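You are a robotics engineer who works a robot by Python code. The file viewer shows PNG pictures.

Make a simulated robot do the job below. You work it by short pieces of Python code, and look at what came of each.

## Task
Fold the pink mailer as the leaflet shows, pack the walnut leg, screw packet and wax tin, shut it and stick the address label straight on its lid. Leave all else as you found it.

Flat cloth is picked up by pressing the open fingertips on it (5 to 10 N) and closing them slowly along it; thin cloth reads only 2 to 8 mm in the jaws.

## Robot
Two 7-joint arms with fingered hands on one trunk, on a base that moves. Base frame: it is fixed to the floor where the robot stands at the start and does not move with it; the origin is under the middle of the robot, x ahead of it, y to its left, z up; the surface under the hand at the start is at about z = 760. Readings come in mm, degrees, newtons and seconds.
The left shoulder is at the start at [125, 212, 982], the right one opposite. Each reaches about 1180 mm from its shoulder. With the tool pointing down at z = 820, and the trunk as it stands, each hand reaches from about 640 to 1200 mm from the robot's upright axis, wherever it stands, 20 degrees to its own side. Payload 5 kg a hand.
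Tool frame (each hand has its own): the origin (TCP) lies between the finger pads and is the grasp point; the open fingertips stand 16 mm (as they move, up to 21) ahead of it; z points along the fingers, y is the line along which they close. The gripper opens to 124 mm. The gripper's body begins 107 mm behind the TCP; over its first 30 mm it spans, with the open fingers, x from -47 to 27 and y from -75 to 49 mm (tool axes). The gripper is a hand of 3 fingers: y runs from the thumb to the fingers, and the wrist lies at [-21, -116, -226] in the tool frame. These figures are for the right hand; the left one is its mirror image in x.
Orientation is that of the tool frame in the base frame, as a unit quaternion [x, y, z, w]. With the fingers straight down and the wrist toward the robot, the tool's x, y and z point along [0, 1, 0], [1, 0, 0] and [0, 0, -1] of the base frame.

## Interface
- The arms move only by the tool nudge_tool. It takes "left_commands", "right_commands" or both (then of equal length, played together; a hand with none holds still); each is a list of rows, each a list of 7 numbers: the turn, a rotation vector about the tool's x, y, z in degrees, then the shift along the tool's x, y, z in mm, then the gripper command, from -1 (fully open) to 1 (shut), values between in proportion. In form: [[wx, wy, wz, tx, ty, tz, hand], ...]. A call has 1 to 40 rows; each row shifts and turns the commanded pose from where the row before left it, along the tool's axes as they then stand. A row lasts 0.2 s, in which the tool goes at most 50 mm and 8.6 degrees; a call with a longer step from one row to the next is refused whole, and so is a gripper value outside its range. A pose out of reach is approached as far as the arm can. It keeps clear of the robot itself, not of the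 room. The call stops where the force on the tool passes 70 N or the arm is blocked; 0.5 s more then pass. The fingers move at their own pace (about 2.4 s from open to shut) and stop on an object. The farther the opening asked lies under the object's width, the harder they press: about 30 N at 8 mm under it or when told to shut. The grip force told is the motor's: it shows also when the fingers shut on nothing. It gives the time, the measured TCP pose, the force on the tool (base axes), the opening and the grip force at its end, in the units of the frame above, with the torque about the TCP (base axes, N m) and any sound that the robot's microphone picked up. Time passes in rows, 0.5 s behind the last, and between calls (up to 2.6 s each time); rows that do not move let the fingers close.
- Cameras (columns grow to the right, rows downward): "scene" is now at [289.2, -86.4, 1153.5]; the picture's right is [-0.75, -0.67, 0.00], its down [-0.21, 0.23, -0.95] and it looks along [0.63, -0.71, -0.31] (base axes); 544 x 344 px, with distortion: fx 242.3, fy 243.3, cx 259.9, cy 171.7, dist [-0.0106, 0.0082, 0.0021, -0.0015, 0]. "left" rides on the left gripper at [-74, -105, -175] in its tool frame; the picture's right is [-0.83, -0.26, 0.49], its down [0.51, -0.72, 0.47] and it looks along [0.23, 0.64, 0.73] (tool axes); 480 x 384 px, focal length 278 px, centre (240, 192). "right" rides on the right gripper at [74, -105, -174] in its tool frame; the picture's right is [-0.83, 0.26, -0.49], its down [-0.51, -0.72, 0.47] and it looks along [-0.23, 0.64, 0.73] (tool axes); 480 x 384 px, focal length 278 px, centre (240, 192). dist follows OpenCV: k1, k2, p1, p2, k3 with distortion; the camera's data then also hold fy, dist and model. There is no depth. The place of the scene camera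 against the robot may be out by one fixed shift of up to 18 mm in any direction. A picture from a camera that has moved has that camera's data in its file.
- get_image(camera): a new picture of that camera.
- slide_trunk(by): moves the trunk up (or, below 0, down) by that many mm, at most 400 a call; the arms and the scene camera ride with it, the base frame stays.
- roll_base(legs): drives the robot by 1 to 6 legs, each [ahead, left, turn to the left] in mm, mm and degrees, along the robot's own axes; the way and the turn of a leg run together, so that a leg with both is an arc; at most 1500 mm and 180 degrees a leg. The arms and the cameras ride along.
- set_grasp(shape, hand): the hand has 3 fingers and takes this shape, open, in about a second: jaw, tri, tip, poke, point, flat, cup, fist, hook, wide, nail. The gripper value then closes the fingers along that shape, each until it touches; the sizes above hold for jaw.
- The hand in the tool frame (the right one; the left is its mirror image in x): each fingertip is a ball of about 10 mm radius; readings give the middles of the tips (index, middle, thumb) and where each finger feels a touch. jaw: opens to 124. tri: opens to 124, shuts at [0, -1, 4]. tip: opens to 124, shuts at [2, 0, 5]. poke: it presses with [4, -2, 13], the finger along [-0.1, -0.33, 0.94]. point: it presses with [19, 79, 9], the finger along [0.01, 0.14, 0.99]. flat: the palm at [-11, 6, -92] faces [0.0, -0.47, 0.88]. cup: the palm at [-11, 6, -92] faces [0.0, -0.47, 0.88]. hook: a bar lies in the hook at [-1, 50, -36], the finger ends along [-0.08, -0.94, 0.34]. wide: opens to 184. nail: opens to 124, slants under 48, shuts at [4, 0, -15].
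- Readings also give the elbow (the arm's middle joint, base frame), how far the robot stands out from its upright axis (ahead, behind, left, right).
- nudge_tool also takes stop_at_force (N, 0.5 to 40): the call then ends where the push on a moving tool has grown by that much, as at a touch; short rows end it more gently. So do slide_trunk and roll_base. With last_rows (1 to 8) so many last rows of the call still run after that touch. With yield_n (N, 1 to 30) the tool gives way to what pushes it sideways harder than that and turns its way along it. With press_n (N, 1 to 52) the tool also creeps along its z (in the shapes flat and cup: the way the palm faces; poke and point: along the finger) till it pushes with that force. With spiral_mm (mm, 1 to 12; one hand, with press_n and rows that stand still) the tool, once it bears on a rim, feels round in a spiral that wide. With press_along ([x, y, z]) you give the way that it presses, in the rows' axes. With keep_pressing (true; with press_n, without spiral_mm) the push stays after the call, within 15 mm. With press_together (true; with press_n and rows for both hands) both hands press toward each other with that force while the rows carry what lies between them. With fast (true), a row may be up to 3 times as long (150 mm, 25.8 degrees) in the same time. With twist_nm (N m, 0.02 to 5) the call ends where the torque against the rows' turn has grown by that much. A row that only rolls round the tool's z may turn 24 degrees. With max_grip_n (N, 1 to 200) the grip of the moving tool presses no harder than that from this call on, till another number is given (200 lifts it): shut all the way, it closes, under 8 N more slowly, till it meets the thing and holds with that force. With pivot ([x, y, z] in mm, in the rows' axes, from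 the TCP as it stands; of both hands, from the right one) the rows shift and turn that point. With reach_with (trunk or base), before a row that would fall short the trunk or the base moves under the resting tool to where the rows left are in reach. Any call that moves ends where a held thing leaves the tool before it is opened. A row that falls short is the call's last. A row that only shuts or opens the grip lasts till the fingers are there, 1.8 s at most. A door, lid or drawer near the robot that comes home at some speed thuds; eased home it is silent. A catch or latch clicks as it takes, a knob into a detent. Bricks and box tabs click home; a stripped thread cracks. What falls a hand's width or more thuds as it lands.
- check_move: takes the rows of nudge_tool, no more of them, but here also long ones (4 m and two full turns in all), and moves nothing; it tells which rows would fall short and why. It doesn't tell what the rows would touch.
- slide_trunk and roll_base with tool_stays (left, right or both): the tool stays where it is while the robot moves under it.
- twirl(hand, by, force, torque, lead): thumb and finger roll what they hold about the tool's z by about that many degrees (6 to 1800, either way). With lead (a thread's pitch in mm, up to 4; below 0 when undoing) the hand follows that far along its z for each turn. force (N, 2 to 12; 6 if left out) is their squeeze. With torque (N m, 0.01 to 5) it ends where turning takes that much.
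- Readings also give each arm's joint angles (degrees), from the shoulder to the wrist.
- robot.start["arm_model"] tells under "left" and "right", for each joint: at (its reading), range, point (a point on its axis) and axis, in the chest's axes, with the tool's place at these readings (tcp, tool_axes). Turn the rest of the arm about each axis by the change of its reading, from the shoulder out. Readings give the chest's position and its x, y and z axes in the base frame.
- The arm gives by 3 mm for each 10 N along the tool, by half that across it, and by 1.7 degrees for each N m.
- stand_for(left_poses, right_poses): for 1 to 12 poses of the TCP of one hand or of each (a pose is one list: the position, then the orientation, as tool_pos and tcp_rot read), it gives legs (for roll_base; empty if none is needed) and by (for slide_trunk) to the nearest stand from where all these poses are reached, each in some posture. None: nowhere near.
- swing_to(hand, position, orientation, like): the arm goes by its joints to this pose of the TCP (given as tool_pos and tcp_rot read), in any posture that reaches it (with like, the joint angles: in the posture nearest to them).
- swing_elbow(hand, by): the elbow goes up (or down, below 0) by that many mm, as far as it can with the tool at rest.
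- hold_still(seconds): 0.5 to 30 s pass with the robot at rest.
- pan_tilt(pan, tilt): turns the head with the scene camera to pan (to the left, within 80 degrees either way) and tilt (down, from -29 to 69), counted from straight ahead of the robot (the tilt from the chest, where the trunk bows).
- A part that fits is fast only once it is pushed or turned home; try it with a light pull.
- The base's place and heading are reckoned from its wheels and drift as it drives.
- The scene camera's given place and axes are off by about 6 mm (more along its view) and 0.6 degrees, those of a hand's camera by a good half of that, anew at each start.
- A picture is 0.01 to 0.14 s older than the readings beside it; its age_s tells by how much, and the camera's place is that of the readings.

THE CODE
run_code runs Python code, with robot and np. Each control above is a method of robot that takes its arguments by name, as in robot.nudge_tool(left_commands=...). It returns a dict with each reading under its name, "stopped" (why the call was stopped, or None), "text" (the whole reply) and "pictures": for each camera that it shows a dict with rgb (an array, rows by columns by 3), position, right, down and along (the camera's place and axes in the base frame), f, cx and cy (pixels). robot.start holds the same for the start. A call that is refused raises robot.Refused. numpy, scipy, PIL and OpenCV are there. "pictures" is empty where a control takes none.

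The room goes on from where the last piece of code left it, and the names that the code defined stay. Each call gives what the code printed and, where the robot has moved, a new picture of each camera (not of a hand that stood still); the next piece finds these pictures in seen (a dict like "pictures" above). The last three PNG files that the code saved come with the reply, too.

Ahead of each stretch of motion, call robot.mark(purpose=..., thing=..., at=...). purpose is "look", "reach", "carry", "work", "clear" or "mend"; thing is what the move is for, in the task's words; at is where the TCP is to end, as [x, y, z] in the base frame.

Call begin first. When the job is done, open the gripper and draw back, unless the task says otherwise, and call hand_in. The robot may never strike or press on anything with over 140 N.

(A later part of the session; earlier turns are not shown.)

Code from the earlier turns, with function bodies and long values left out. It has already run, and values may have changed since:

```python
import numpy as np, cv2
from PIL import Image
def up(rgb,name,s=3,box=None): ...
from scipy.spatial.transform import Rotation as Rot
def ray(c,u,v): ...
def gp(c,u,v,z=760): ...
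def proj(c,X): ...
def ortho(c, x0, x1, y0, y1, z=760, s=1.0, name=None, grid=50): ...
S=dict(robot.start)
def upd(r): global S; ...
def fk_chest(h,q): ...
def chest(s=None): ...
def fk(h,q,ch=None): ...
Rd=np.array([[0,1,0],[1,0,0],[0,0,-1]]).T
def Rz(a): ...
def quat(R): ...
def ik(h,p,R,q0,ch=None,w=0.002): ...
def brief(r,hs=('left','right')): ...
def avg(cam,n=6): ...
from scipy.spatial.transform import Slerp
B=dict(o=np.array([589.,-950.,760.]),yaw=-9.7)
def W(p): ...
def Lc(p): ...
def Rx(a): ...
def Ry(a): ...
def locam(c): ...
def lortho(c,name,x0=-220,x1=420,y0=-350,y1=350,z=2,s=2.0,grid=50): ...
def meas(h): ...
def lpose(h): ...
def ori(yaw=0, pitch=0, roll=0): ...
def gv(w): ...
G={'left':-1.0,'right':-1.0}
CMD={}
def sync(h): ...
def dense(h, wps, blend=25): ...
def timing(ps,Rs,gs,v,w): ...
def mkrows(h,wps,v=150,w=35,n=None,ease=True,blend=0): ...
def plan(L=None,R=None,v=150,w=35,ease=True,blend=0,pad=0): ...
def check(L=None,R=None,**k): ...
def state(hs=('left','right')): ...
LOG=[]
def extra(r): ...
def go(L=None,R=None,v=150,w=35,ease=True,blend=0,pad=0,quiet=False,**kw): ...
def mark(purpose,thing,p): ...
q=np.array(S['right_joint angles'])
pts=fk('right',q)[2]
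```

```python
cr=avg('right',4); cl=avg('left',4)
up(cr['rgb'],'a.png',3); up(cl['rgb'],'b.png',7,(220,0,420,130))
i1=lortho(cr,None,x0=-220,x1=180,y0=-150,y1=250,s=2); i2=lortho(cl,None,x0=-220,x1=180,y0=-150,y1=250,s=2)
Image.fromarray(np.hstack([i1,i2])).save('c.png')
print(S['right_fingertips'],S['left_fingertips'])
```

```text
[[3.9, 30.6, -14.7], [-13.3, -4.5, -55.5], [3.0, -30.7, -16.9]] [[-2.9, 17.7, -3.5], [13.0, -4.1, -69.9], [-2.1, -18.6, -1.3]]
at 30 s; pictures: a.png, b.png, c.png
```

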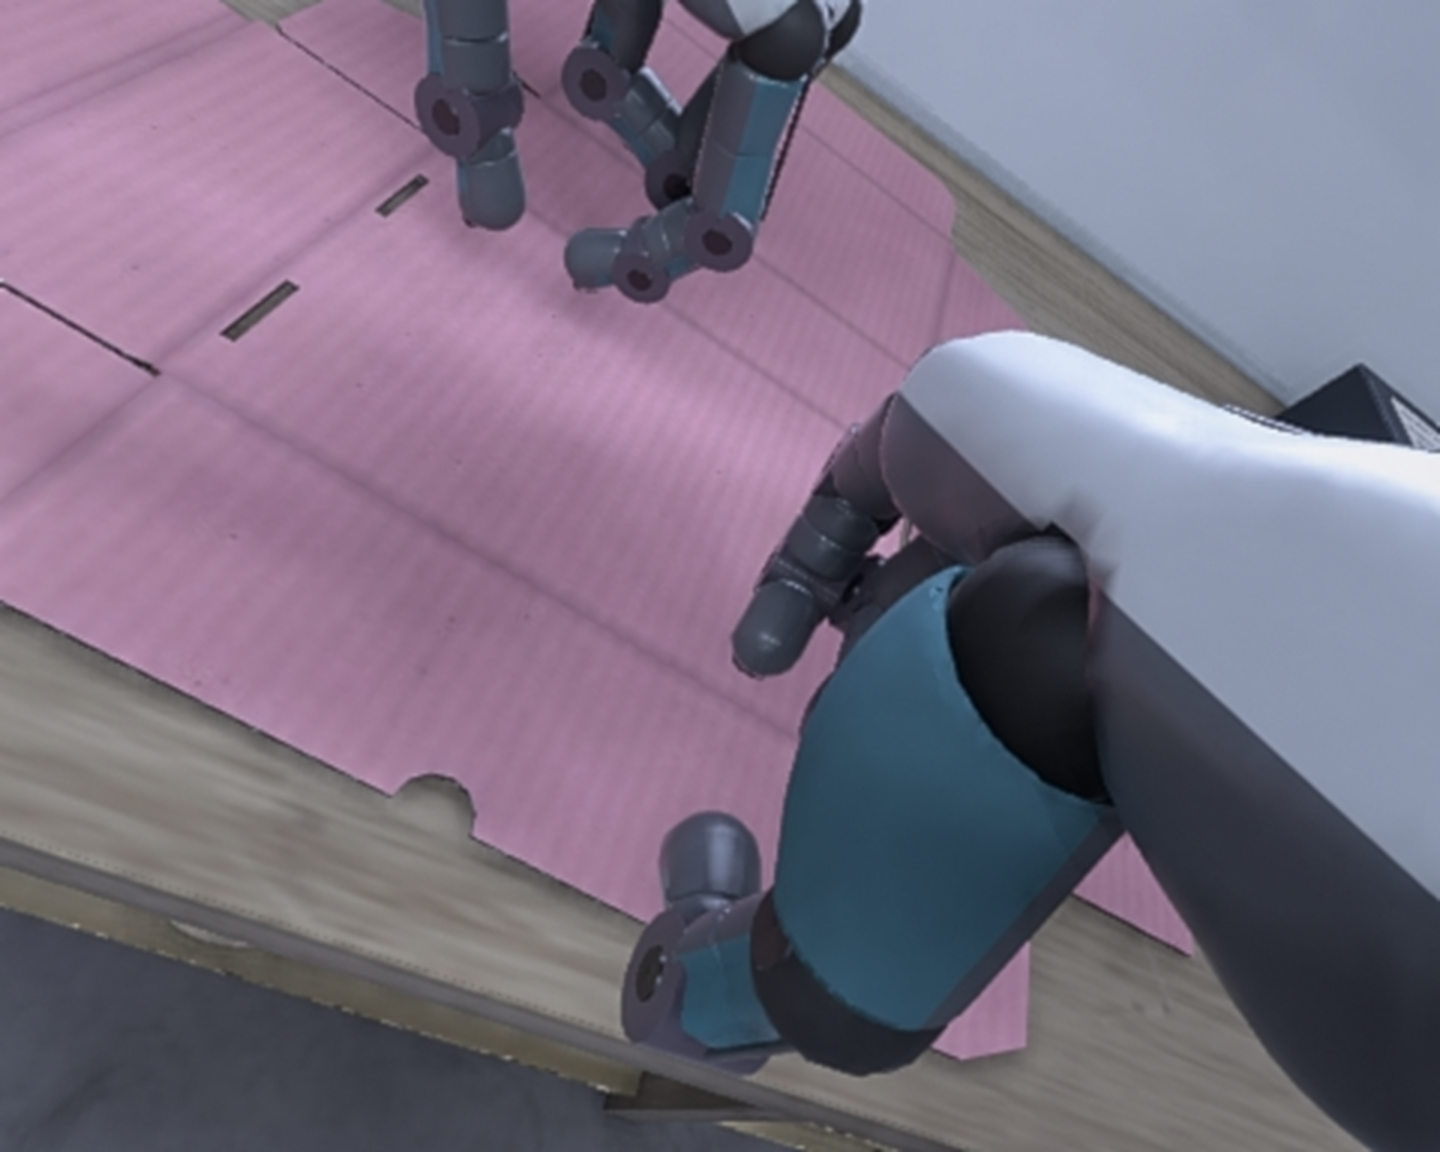

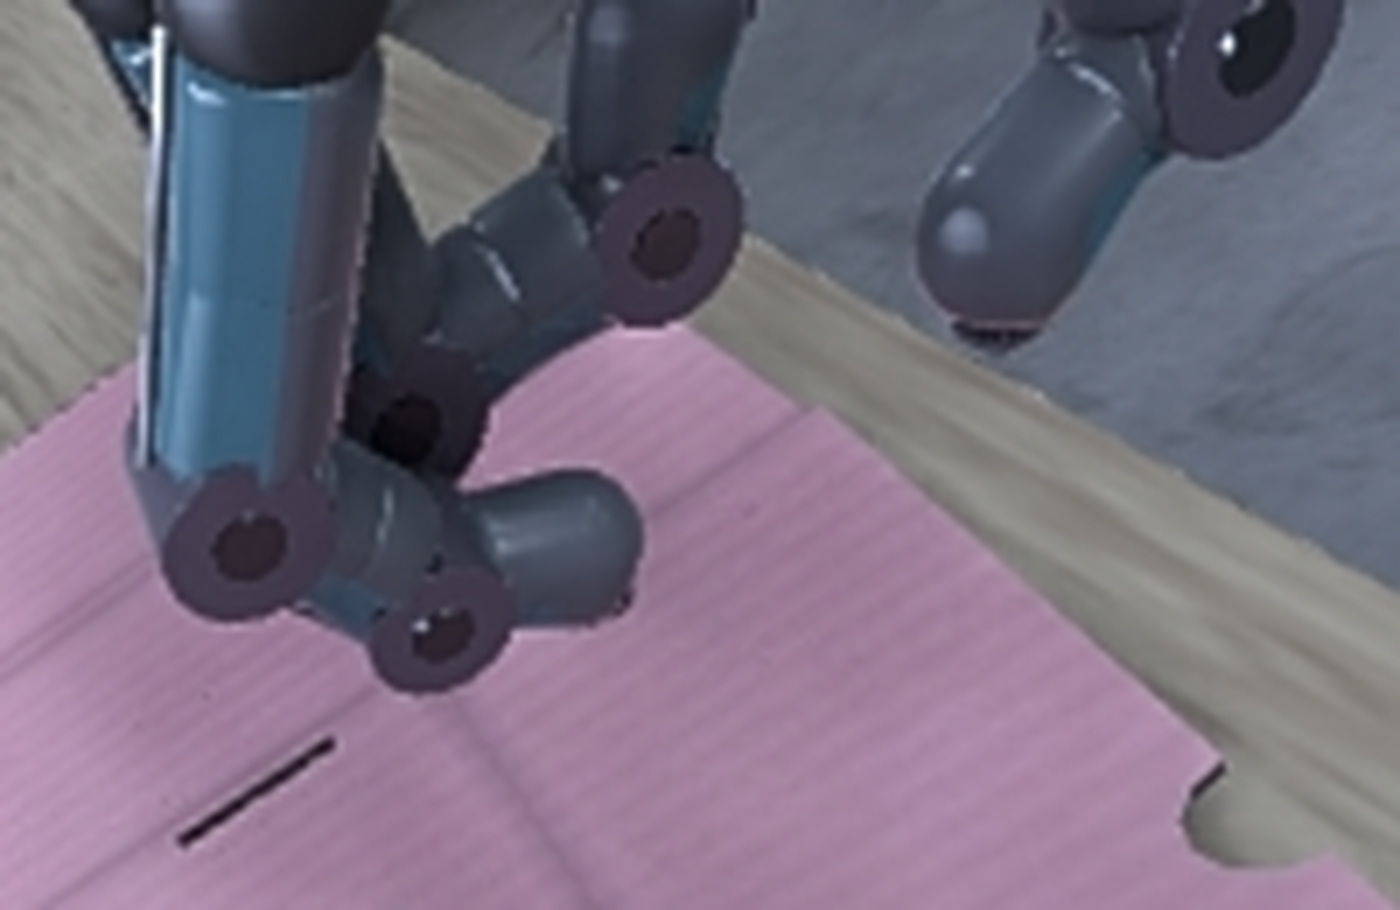

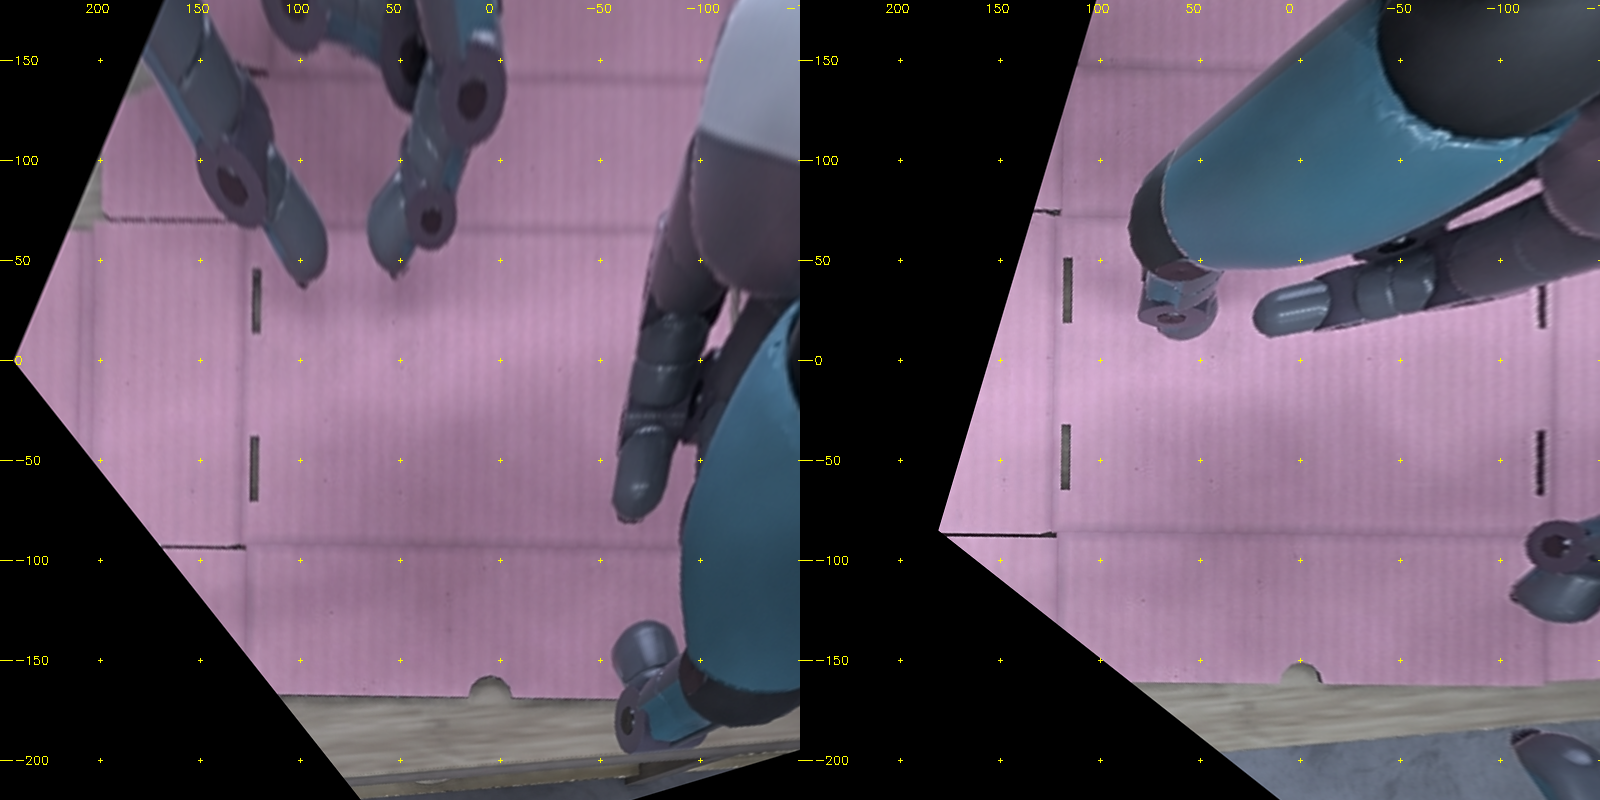

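```python
print(S['text'])
r=robot.get_image(camera='left'); print(r['text'])
print(LOG[-1]['text'])
```

```text
time: 30.1
left_tool_pos: [609.8, -888.1, 805.2]
left_tcp_rot: [0.997, -0.083, -0.001, 0.002]
left_ft_force: [0.5, -1.3, 0.4]
left_ft_torque: [-0.03, 0.03, 0.01]
left_gripper_width: 67.9
left_grip_force: 23.8
left_shape: nail
left_fingertips: [[-2.9, 17.7, -3.5], [13.0, -4.1, -69.9], [-2.1, -18.6, -1.3]]
left_joint angles: [80.5, 41.5, -54.5, 105.5, 85.9, -73.1, -39.2]
left_elbow: [414.2, -409.5, 949.8]
right_tool_pos: [449.3, -976.2, 805.0]
right_tcp_rot: [0.764, 0.645, 0.001, 0.001]
right_ft_force: [0.3, 0.2, 0.1]
right_ft_torque: [-0.01, 0.01, -0.01]
right_gripper_width: 41.0
right_grip_force: 0.1
right_shape: nail
right_fingertips: [[3.9, 30.6, -14.7], [-13.3, -4.5, -55.5], [3.0, -30.7, -16.9]]
right_joint angles: [75.0, 39.7, -68.9, 141.0, 20.4, -104.3, 78.2]
right_elbow: [224.7, -1388.3, 907.9]
trunk travel left (down, up): [-376.0, 188.0]
robot x, y, heading: [-50.6, -844.5, -9.5]
stands out: [739.0, 278.0, 601.0, 579.0]
chest position: [15.8, -856.5, 1191.0]
chest axes: [[0.8428, -0.1441, -0.5185], [0.1685, 0.9857, 0.0], [0.5111, -0.0874, 0.8551]]
head pan, tilt: [0.0, 48.1]
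taken
time: 28.9
left_tool_pos: [609.8, -888.2, 805.6]
left_tcp_rot: [0.996, -0.084, 0.0, 0.002]
left_ft_force: [0.2, 0.6, 0.7]
left_ft_torque: [0.02, 0.02, 0.0]
left_gripper_width: 70.1
left_grip_force: 7.7
left_shape: nail
left_fingertips: [[-0.1, 35.7, 2.6], [13.1, -5.1, -57.6], [-1.1, -38.2, 0.3]]
left_joint angles: [80.5, 41.5, -54.5, 105.6, 86.0, -73.1, -39.3]
left_elbow: [413.2, -408.9, 951.4]
right_tool_pos: [449.5, -976.2, 804.9]
right_tcp_rot: [0.764, 0.645, 0.001, 0.0]
right_ft_force: [0.5, -0.1, 0.2]
right_ft_torque: [-0.02, 0.02, 0.06]
right_gripper_width: 41.6
right_grip_force: 0.1
right_shape: nail
right_fingertips: [[3.3, 29.3, -13.7], [-13.3, -4.5, -55.5], [2.3, -32.2, -17.2]]
right_joint angles: [75.0, 39.7, -69.0, 141.0, 20.3, -104.4, 78.2]
right_elbow: [227.8, -1388.2, 906.3]
left joints allow a turn about the tool's z of: [150.0, -120.0]
right joints allow a turn about the tool's z of: [10.0, -270.0]
trunk travel left (down, up): [-376.0, 188.0]
robot x, y, heading: [-50.5, -844.5, -9.5]
stands out: [739.0, 278.0, 602.0, 578.0]
chest position: [16.1, -856.6, 1191.0]
chest axes: [[0.8427, -0.1441, -0.5187], [0.1686, 0.9857, 0.0], [0.5113, -0.0874, 0.8549]]
head pan, tilt: [0.0, 32.0]
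at 30 s; pictures: none, as the robot has not moved
```

```python
B['o']=W([-10,1.5,0])
TH=np.array([3.0,-30.7,-16.9]); IX=np.array([3.9,30.6,-14.7])
def at(tip,R,t): return np.array(tip,float)-R@t
Rf=ori(0,10)
mark('reach','pink mailer',[0,125,16])
go(L=[([0,100,40],ori(-90),-1),([0,125,24],)],R=[(at([-167,-50,24],Rf,TH),Rf)],v=80,pad=3)
```

```text
left err [ 0.5  1.3 -1.8] ang 0.3
right err [1.2 0.8 0.4] ang 0.2
t 32.7 stopped None
left: p=[0.5, 126.3, 22.2] z=[-0.0, -0.0, -1.0] y=[0.0, -1.0, 0.0] F=[0.6, 0.0, 0.2] w=118.2 gf=0.0
   tips=[[0.5, 55.4, 20.4], [13.3, 130.0, 79.8], [0.3, 198.5, 19.6]] J=[76, 48, -53, 107, 89, -71, -45] el=[-297.0, 546.0, 198.0]
right: p=[-132.6, -52.2, 13.1] z=[0.17, -0.0, -0.99] y=[0.99, 0.0, 0.17] F=[0.4, -1.2, -0.4] w=41.0 gf=0.0
   tips=[[-105.0, -48.2, 32.8], [-146.5, -65.4, 67.0], [-165.7, -49.2, 24.5]] J=[70, 42, -77, 142, 1, -100, 80] el=[-307.0, -509.0, 132.0]
  >> left_mean force: [0.04, 0.11, 0.0]
  >> right_mean force: [0.17, 0.0, 0.13]
  >> left joints allow a turn about the tool's z of: [150.0, -180.0]
  >> right joints allow a turn about the tool's z of: [20.0, -320.0]
at 33 s; pictures: scene, right, left
```

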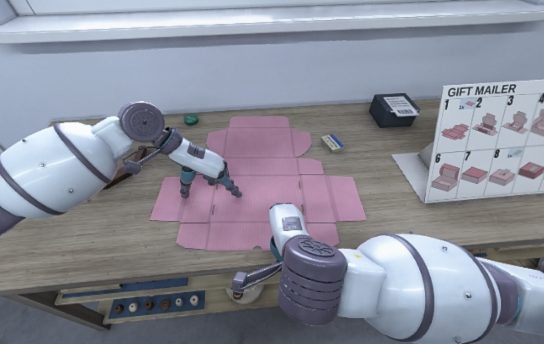

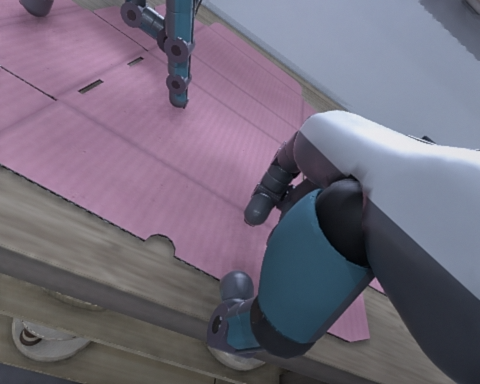

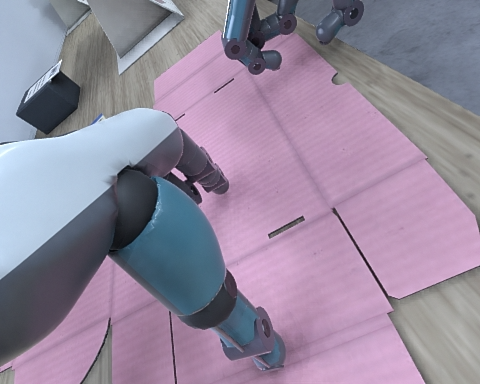

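```python
def still(h,n,**kw):
    r=upd(robot.nudge_tool(**{h+'_commands':[[0,0,0,0,0,0,G[h]]]*n},**kw)); LOG.append(r); sync(h); print('t',r['time'],'stopped',r['stopped']); state((h,)); extra(r); return r
def tdir(h,d): return [float(x) for x in meas(h)[1].T@Rz(B['yaw'])@np.array(d,float)]
mark('work','pink mailer',[0,125,14])
still('left',7,press_n=8,keep_pressing=True)
mark('reach','pink mailer front wall',[-132,-52,0])
p,R=lpose('right')
go(R=[(p+[0,0,-22],)],v=15,stop_at_force=2,ease=False)
```

```text
t 34.6 stopped None
left: p=[0.6, 126.4, 13.4] z=[0.0, -0.0, -1.0] y=[0.0, -1.0, 0.0] F=[-0.3, 1.8, 6.4] w=116.9 gf=0.1
   tips=[[0.5, 55.5, 11.4], [13.3, 130.0, 71.0], [0.5, 198.6, 11.0]] J=[76, 48, -53, 107, 88, -71, -45] el=[-300.0, 543.0, 195.0]
  >> left_mean force: [-0.23, 0.3, 4.6]
  >> left_still pressing with: 8
  >> left_touch: [[-0.2, 71.1, 10.8], -, [0.0, -72.5, 11.5]]
  >> right_mean force: [0.13, -0.15, 0.0]
  >> left joints allow a turn about the tool's z of: [150.0, -130.0]
right err [1.  0.4 9.8] ang 0.2
t 36.5 stopped stopped in row 7 (right hand): the force on the tool changed by as much as was asked; the commanded pose now lies on the row's line, as far along as the tool got
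right: p=[-132.0, -51.2, -0.3] z=[0.17, -0.0, -0.99] y=[0.99, 0.0, 0.17] F=[0.5, -0.1, -0.4] w=40.9 gf=0.0
   tips=[[-104.4, -47.3, 19.4], [-146.0, -64.5, 53.6], [-165.2, -48.3, 11.1]] J=[70, 42, -78, 141, 0, -99, 81] el=[-313.0, -510.0, 131.0]
  >> left_still pressing with: 8
  >> left_touch: [[0.0, 71.4, 10.9], -, [-4.8, -77.4, 10.4]]
  >> right joints allow a turn about the tool's z of: [20.0, -320.0]
  >> stopped in row 7 (right hand): the force on the tool changed by as much as was asked; the commanded pose now lies on the row's line, as far along as the tool got
at 37 s; pictures: scene, right, left
```

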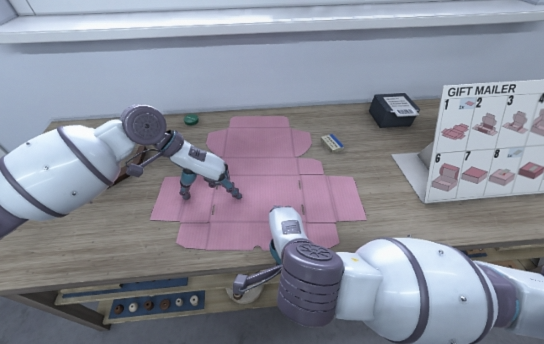

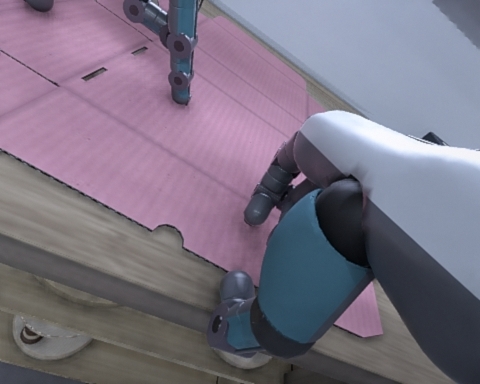

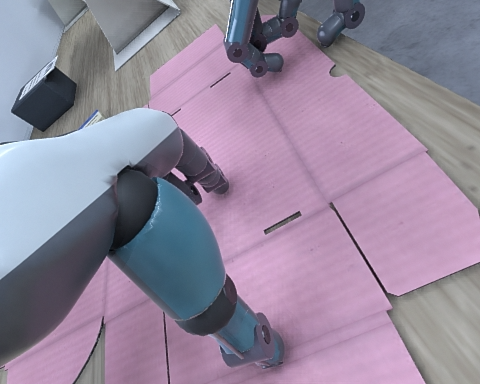

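```python
mark('work','pink mailer front wall',[-112,-51,0])
still('right',4,press_n=2.5,press_along=tdir('right',[0,0,-1]))
p,R=lpose('right')
go(R=[(p+[18,0,0],)],v=12,ease=False,press_n=2.5,press_along=tdir('right',[0,0,-1]))
cl=avg('left',3); up(cl['rgb'],'a.png',7,(220,0,420,130))
```

```text
t 38.0 stopped None
right: p=[-132.9, -51.4, -1.2] z=[0.17, 0.0, -0.99] y=[0.99, 0.0, 0.17] F=[0.1, -0.9, 5.0] w=39.8 gf=0.3
   tips=[[-105.3, -47.4, 18.5], [-146.7, -64.7, 52.7], [-165.2, -47.8, 9.6]] J=[70, 42, -78, 141, 0, -98, 81] el=[-313.0, -510.0, 131.0]
  >> left_mean force: [0.9, 1.29, 8.52]
  >> left_still pressing with: 8
  >> left_touch: [[0.5, 70.0, 11.6], -, [-3.4, -78.4, 11.3]]
  >> right_mean force: [0.26, -0.41, 2.29]
  >> right_touch: [-, -, [2.8, -32.5, -6.3]]
  >> right joints allow a turn about the tool's z of: [20.0, -320.0]
right err [-0.8 -1.2  1.1] ang 0.1
t 40.2 stopped None
right: p=[-115.8, -52.6, -0.1] z=[0.17, -0.0, -0.99] y=[0.99, 0.0, 0.17] F=[-3.3, -0.4, -0.4] w=40.7 gf=0.0
   tips=[[-88.2, -48.6, 19.6], [-129.7, -65.9, 53.8], [-149.4, -49.7, 11.7]] J=[70, 42, -76, 140, 2, -97, 80] el=[-308.0, -508.0, 132.0]
  >> left_still pressing with: 8
  >> left_touch: [[-1.8, 71.3, 12.5], -, [-4.1, -75.6, 11.0]]
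  >> right_touch: [-, -, [-1.9, -22.4, -5.8]]
  >> right joints allow a turn about the tool's z of: [20.0, -310.0]
at 41 s; pictures: scene, right, left, a.png
```

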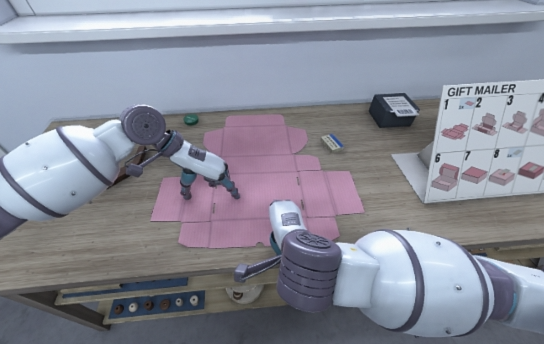

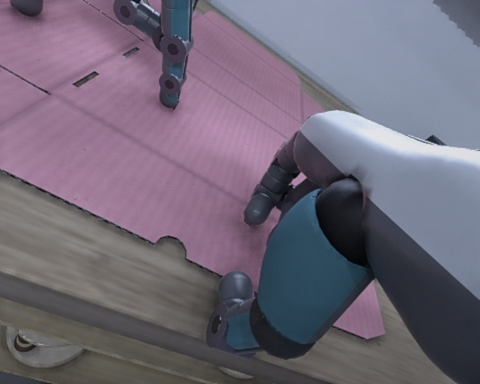

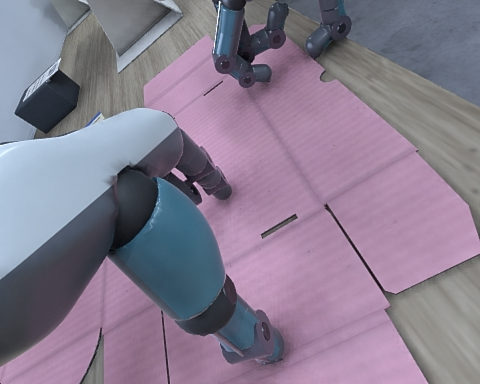

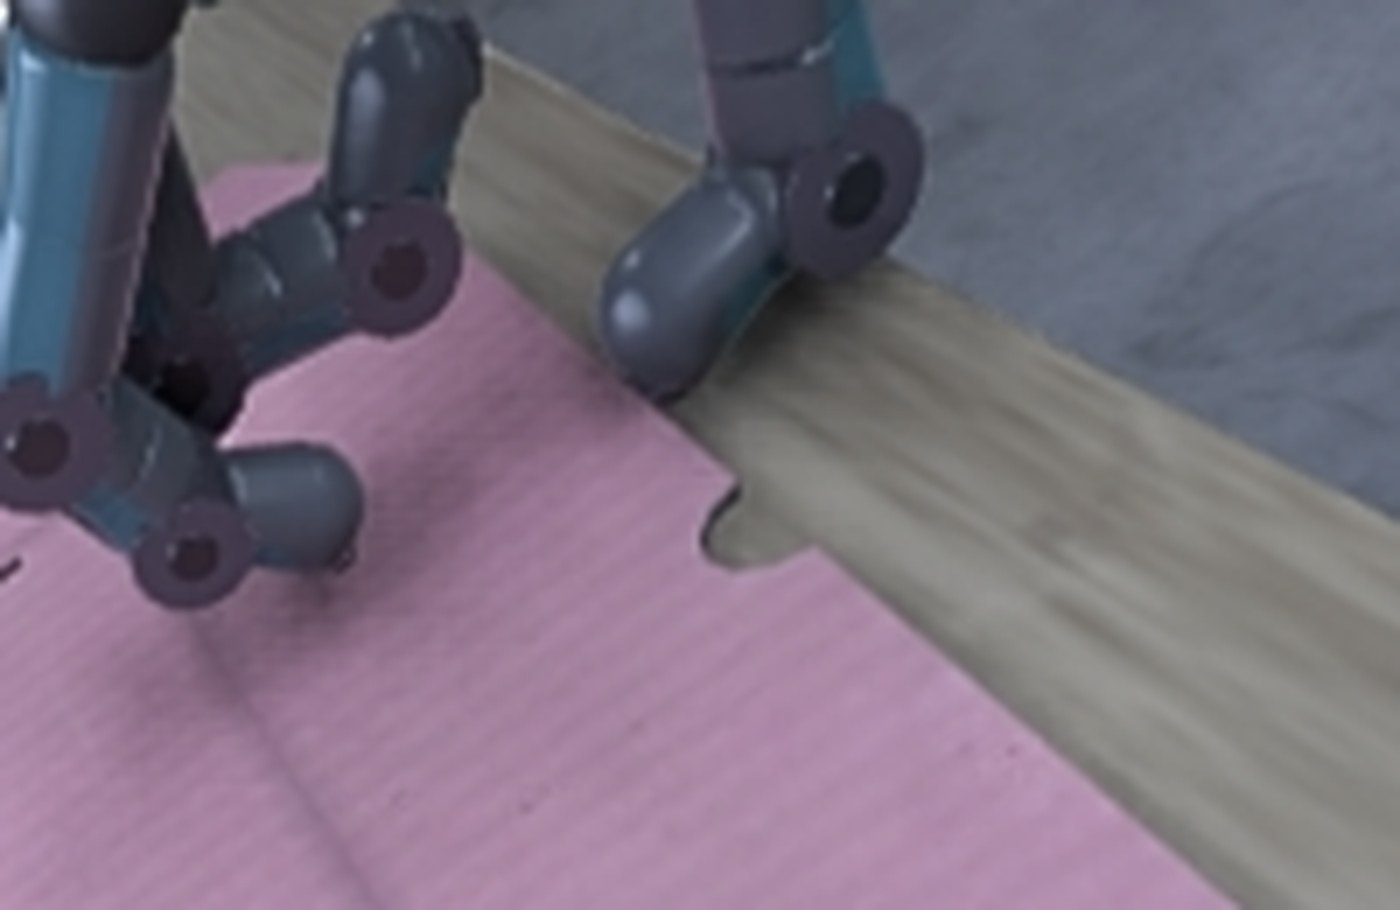

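```python
cr=avg('right',4)
def tri(obs):
    Am=np.zeros((3,3));b=np.zeros(3)
    for c_,u,v in obs:
        d=ray(c_,u,v);d/=np.linalg.norm(d);M=np.eye(3)-np.outer(d,d);Am+=M;b+=M@np.array(c_['position'])
    X=np.linalg.solve(Am,b); return X,[ (proj(c_,X)[0]-[u,v]).round(1).tolist() for c_,u,v in obs]
def zoom(c,box,s,name=None,pts=None,col=(255,255,0)):
    im=np.array(Image.fromarray(np.asarray(c['rgb']).astype(np.uint8)).crop(box).resize(((box[2]-box[0])*s,(box[3]-box[1])*s),Image.BICUBIC))
    if pts is not None:
        for u,v in proj(c,pts):
            cv2.drawMarker(im,(int((u-box[0]+.5)*s),int((v-box[1]+.5)*s)),col,cv2.MARKER_CROSS,9,1)
    if name: Image.fromarray(im).save(name)
    return im
def tipsW(h):
    p,R=meas(h); return np.array([p+R@np.array(t) for t in S[h+'_fingertips']])
allt=np.vstack([tipsW('left'),tipsW('right')])
zoom(cl,(290,0,370,80),14,'a.png',allt); zoom(cr,(190,170,310,370),6,'b.png',allt); zoom(cr,(0,0,240,130),6,'c.png',allt)
X,e=tri([(cl,220+857/7-.5,190/7-.5),(cr,216.2,323)]); p,R=meas('right'); print(R.T@(X-p),e,S['right_fingertips'])
```

```text
[ 11.31693568 -60.67331927 -23.19550808] [[3.3, 0.9], [5.4, -3.3]] [[3.9, 30.6, -14.7], [-13.3, -4.5, -55.5], [3.0, -31.1, -17.4]]
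at 43 s; pictures: a.png, b.png, c.png
```

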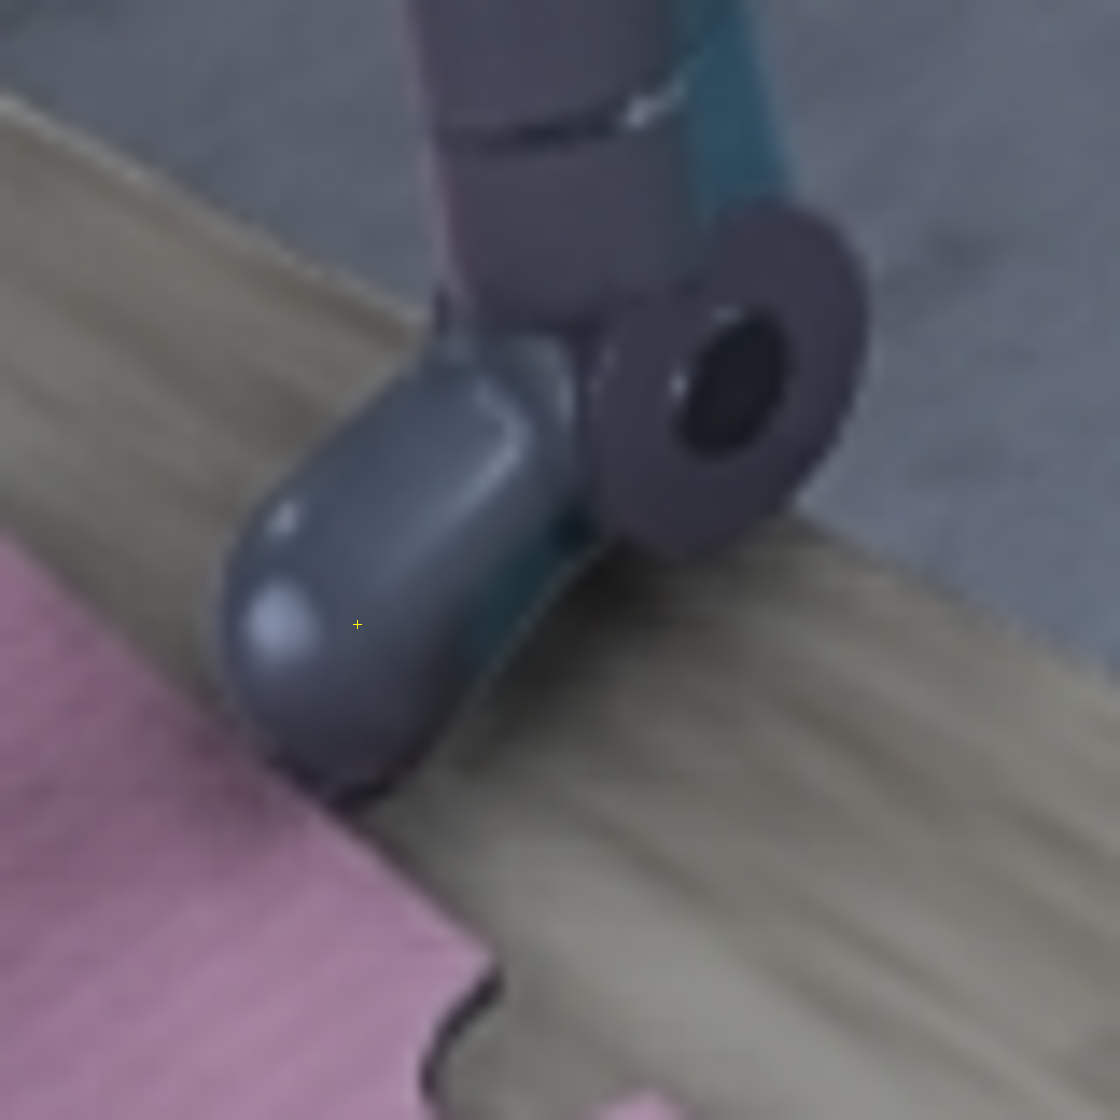

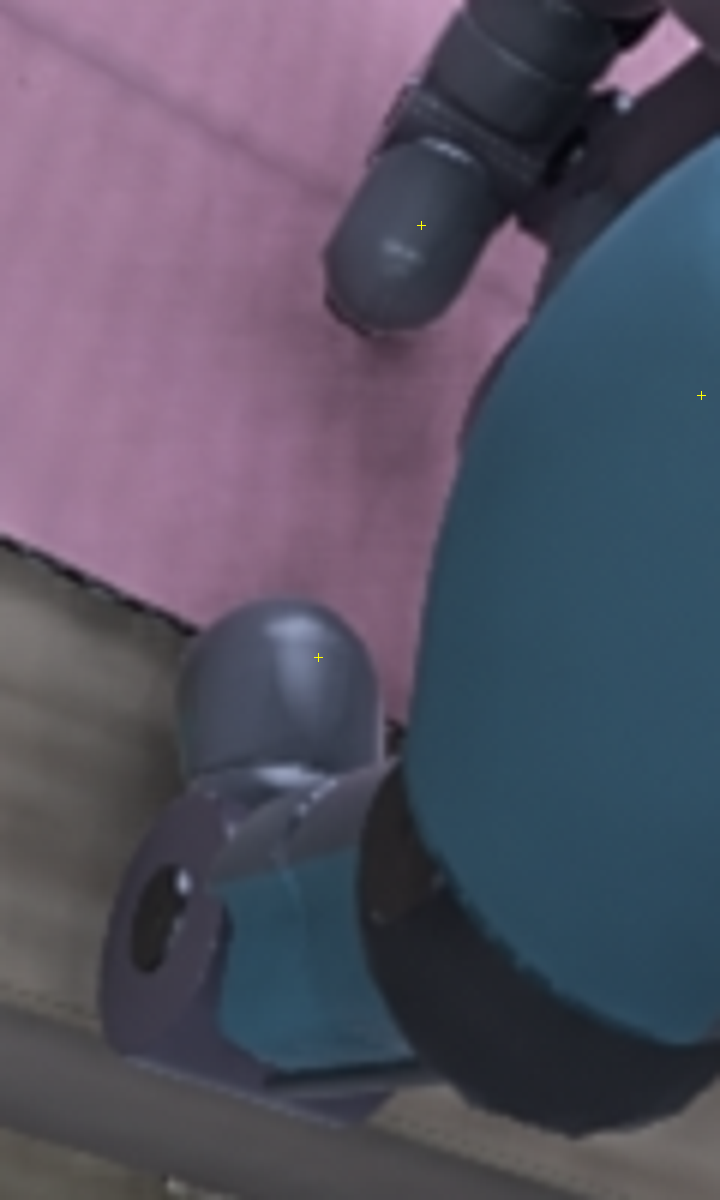

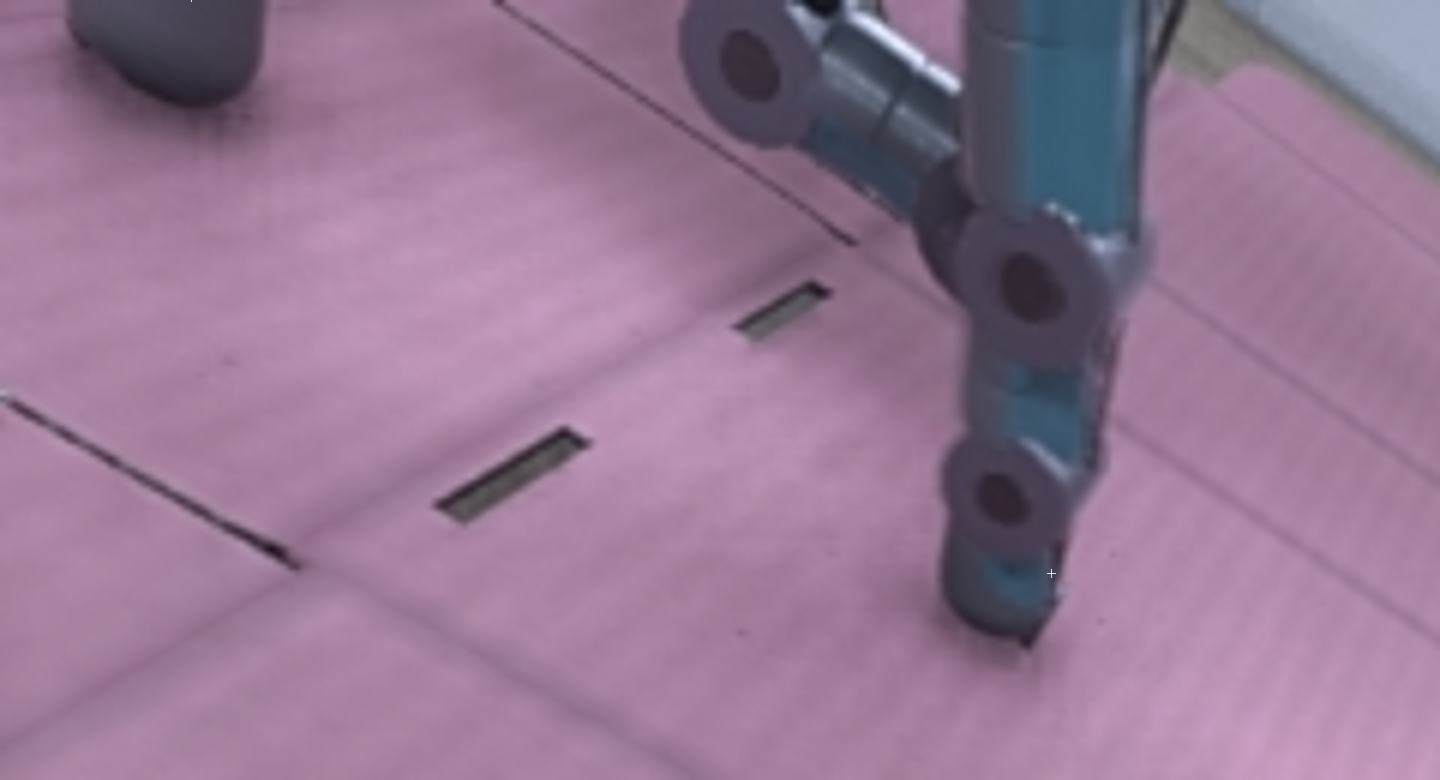

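```python
NT=np.array([1.0,-22.4,-5.8])  # thumb nail tip (right hand, 40 mm open)
p,R=lpose('right'); n0=p+R@NT; print('nail',n0)
Rf=ori(2,4.5)
mark('mend','pink mailer front wall',at(n0+[-6,0,-2],Rf,NT))
go(R=[(at([n0[0]-6,n0[1],1.5],Rf,NT),Rf),(at([n0[0]-6,n0[1],-1.3],Rf,NT),Rf)],v=12,w=12,pad=3)
p,R=lpose('right'); print('nail',p+R@NT)
```

```text
nail [-138.84933745  -51.69145843    1.78099333]
right err [ 0.9 -1.   2.1] ang 0.6
t 45.0 stopped None
right: p=[-121.1, -52.9, -3.2] z=[0.09, 0.0, -1.0] y=[1.0, 0.03, 0.09] F=[0.6, -1.1, 6.4] w=40.0 gf=0.1
   tips=[[-92.1, -48.1, 14.1], [-130.0, -66.5, 51.7], [-153.7, -51.0, 11.4]] J=[71, 42, -74, 139, 9, -96, 78] el=[-305.0, -515.0, 134.0]
  >> left_mean force: [1.01, 1.15, 7.66]
  >> left_still pressing with: 8
  >> left_touch: [[-3.2, 66.5, 12.9], -, [-3.2, -73.7, 11.8]]
  >> right_mean force: [0.46, -0.32, 5.41]
  >> right_touch: [[9.3, 25.0, -4.1], -, [3.2, -31.9, -5.9]]
  >> right joints allow a turn about the tool's z of: [20.0, -300.0]
nail [-143.95270521  -52.65440194    0.6110376 ]
at 45 s; pictures: scene, right
```

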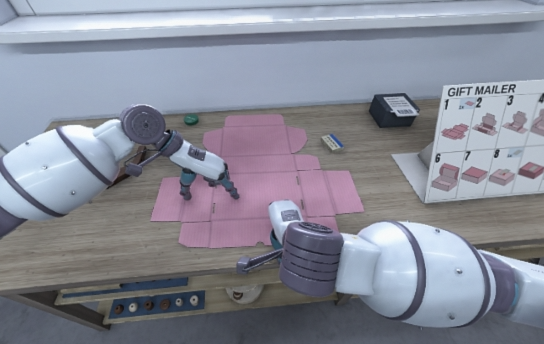

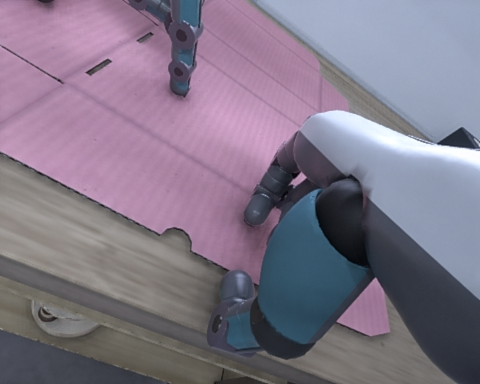

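```python
def cpose(h):
    p,R=CMD[h]; return Lc(p), Rz(-B['yaw'])@R
p,R=cpose('right')
mark('work','pink mailer front wall',p+[11,0,0])
go(R=[(p+[11,0.4,0.5],)],v=12,ease=False,pad=3)
cl=avg('left',3); zoom(cl,(270,0,390,100),10,'a.png');
```

```text
right err [-1.6 -0.8  1.4] ang 0.3
t 47.3 stopped None
right: p=[-112.6, -52.3, -3.4] z=[0.08, 0.01, -1.0] y=[1.0, 0.04, 0.08] F=[-5.8, 0.1, 5.5] w=41.2 gf=0.0
   tips=[[-83.5, -47.4, 13.8], [-121.1, -66.0, 51.5], [-145.8, -51.1, 10.6]] J=[71, 42, -74, 138, 10, -96, 77] el=[-302.0, -512.0, 135.0]
  >> left_mean force: [1.31, -1.22, 7.45]
  >> left_still pressing with: 8
  >> left_touch: [[-2.7, 67.8, 14.4], -, [-2.8, -74.7, 11.7]]
  >> right_mean force: [-5.73, 0.18, 5.69]
  >> right_touch: [[9.6, 25.6, -3.7], -, [0.9, -29.0, -6.9]]
  >> right joints allow a turn about the tool's z of: [20.0, -280.0]
at 48 s; pictures: scene, right, a.png
```

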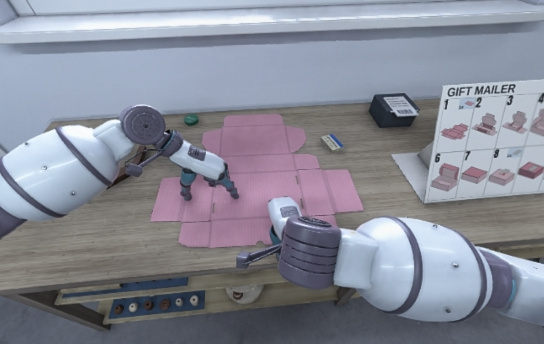

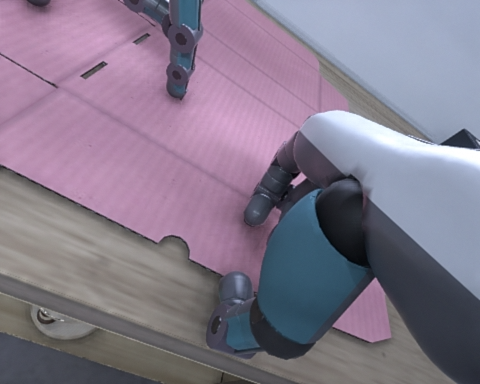

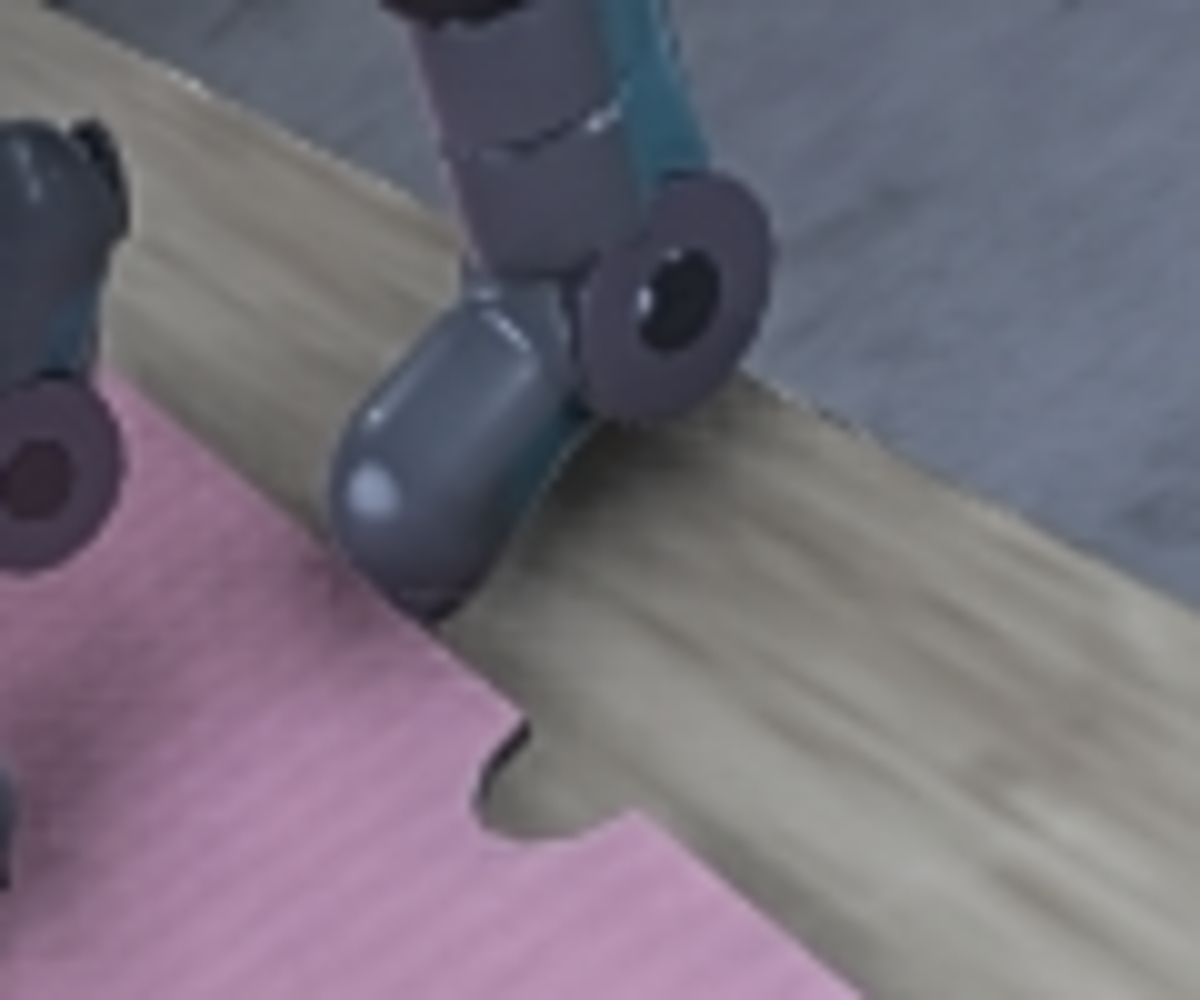

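```python
p,R=cpose('right')
mark('work','pink mailer front wall',p+[4,0,16])
go(R=[(p+[1.2,0,3],),(p+[2.2,0,8],),(p+[4,0,16],)],v=12,ease=False,pad=2)
cl=avg('left',3); zoom(cl,(240,0,480,200),5,'a.png');
```

```text
right err [ 1.3  1.3 -0.7] ang 0.4
t 50.0 stopped None
right: p=[-105.7, -50.2, 10.5] z=[0.09, 0.0, -1.0] y=[1.0, 0.03, 0.09] F=[-0.4, -0.4, -0.2] w=39.3 gf=0.0
   tips=[[-77.2, -44.6, 26.9], [-114.5, -63.6, 65.5], [-138.4, -48.9, 23.6]] J=[73, 42, -73, 138, 11, -97, 77] el=[-292.0, -507.0, 142.0]
  >> left_mean force: [2.1, 0.02, 8.3]
  >> left_still pressing with: 8
  >> left_touch: [[-3.8, 66.5, 14.9], -, [-5.9, -73.5, 12.4]]
  >> right_mean force: [-0.26, 0.04, 0.3]
  >> right joints allow a turn about the tool's z of: [20.0, -280.0]
at 50 s; pictures: scene, right, a.png
```

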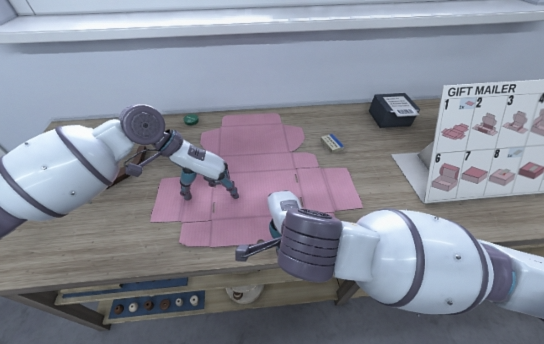

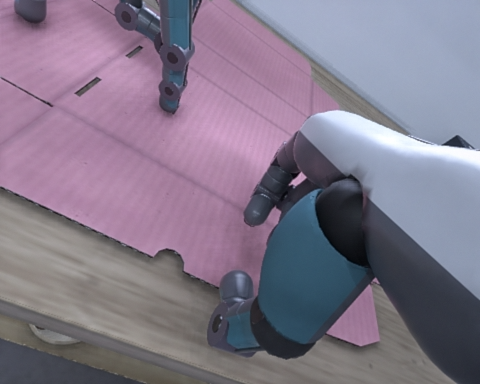

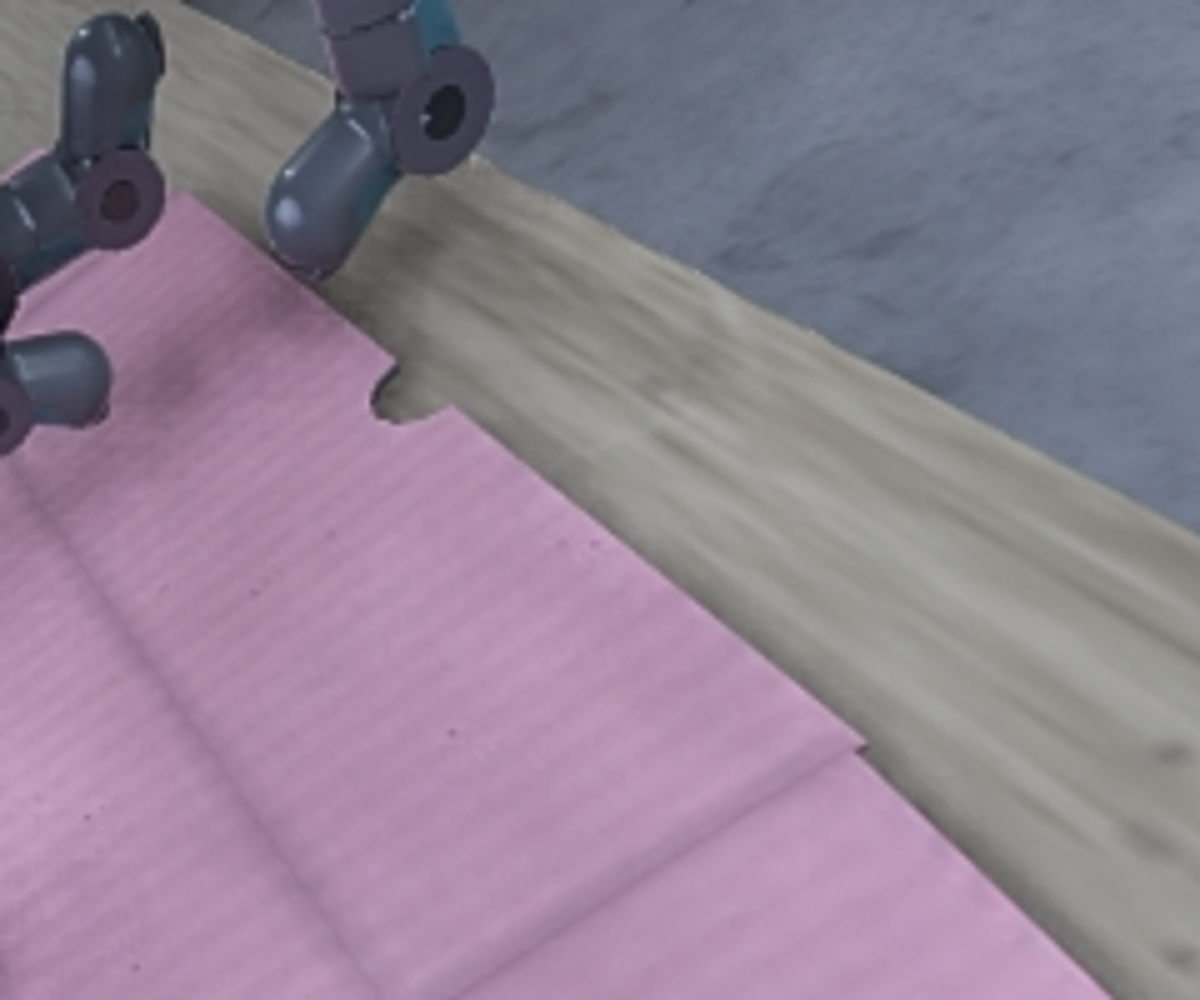

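```python
print([list(r['pictures']) for r in LOG])
cr=avg('right',3); cs=avg('scene',4)
def gridim(c,s=3,name=None,box=None,step=20):
    H,Wd=c['rgb'].shape[:2]; box=box or (0,0,Wd,H)
    im=zoom(c,box,s)
    for u in range((box[0]+step-1)//step*step,box[2],step):
        x=int((u-box[0]+.5)*s); cv2.line(im,(x,0),(x,6),(255,255,0),1); cv2.putText(im,str(u),(x-10,18),0,0.35,(255,255,0),1)
    for v in range((box[1]+step-1)//step*step,box[3],step):
        y=int((v-box[1]+.5)*s); cv2.line(im,(0,y),(6,y),(255,255,0),1); cv2.putText(im,str(v),(8,y+4),0,0.35,(255,255,0),1)
    if name: Image.fromarray(im).save(name)
    return im
gridim(cl,3,'a.png'); gridim(cr,3,'b.png'); gridim(cs,6,'c.png',(140,105,380,260));
```

```text
[[], [], [], [], [], [], [], [], []]
at 53 s; pictures: a.png, b.png, c.png
```

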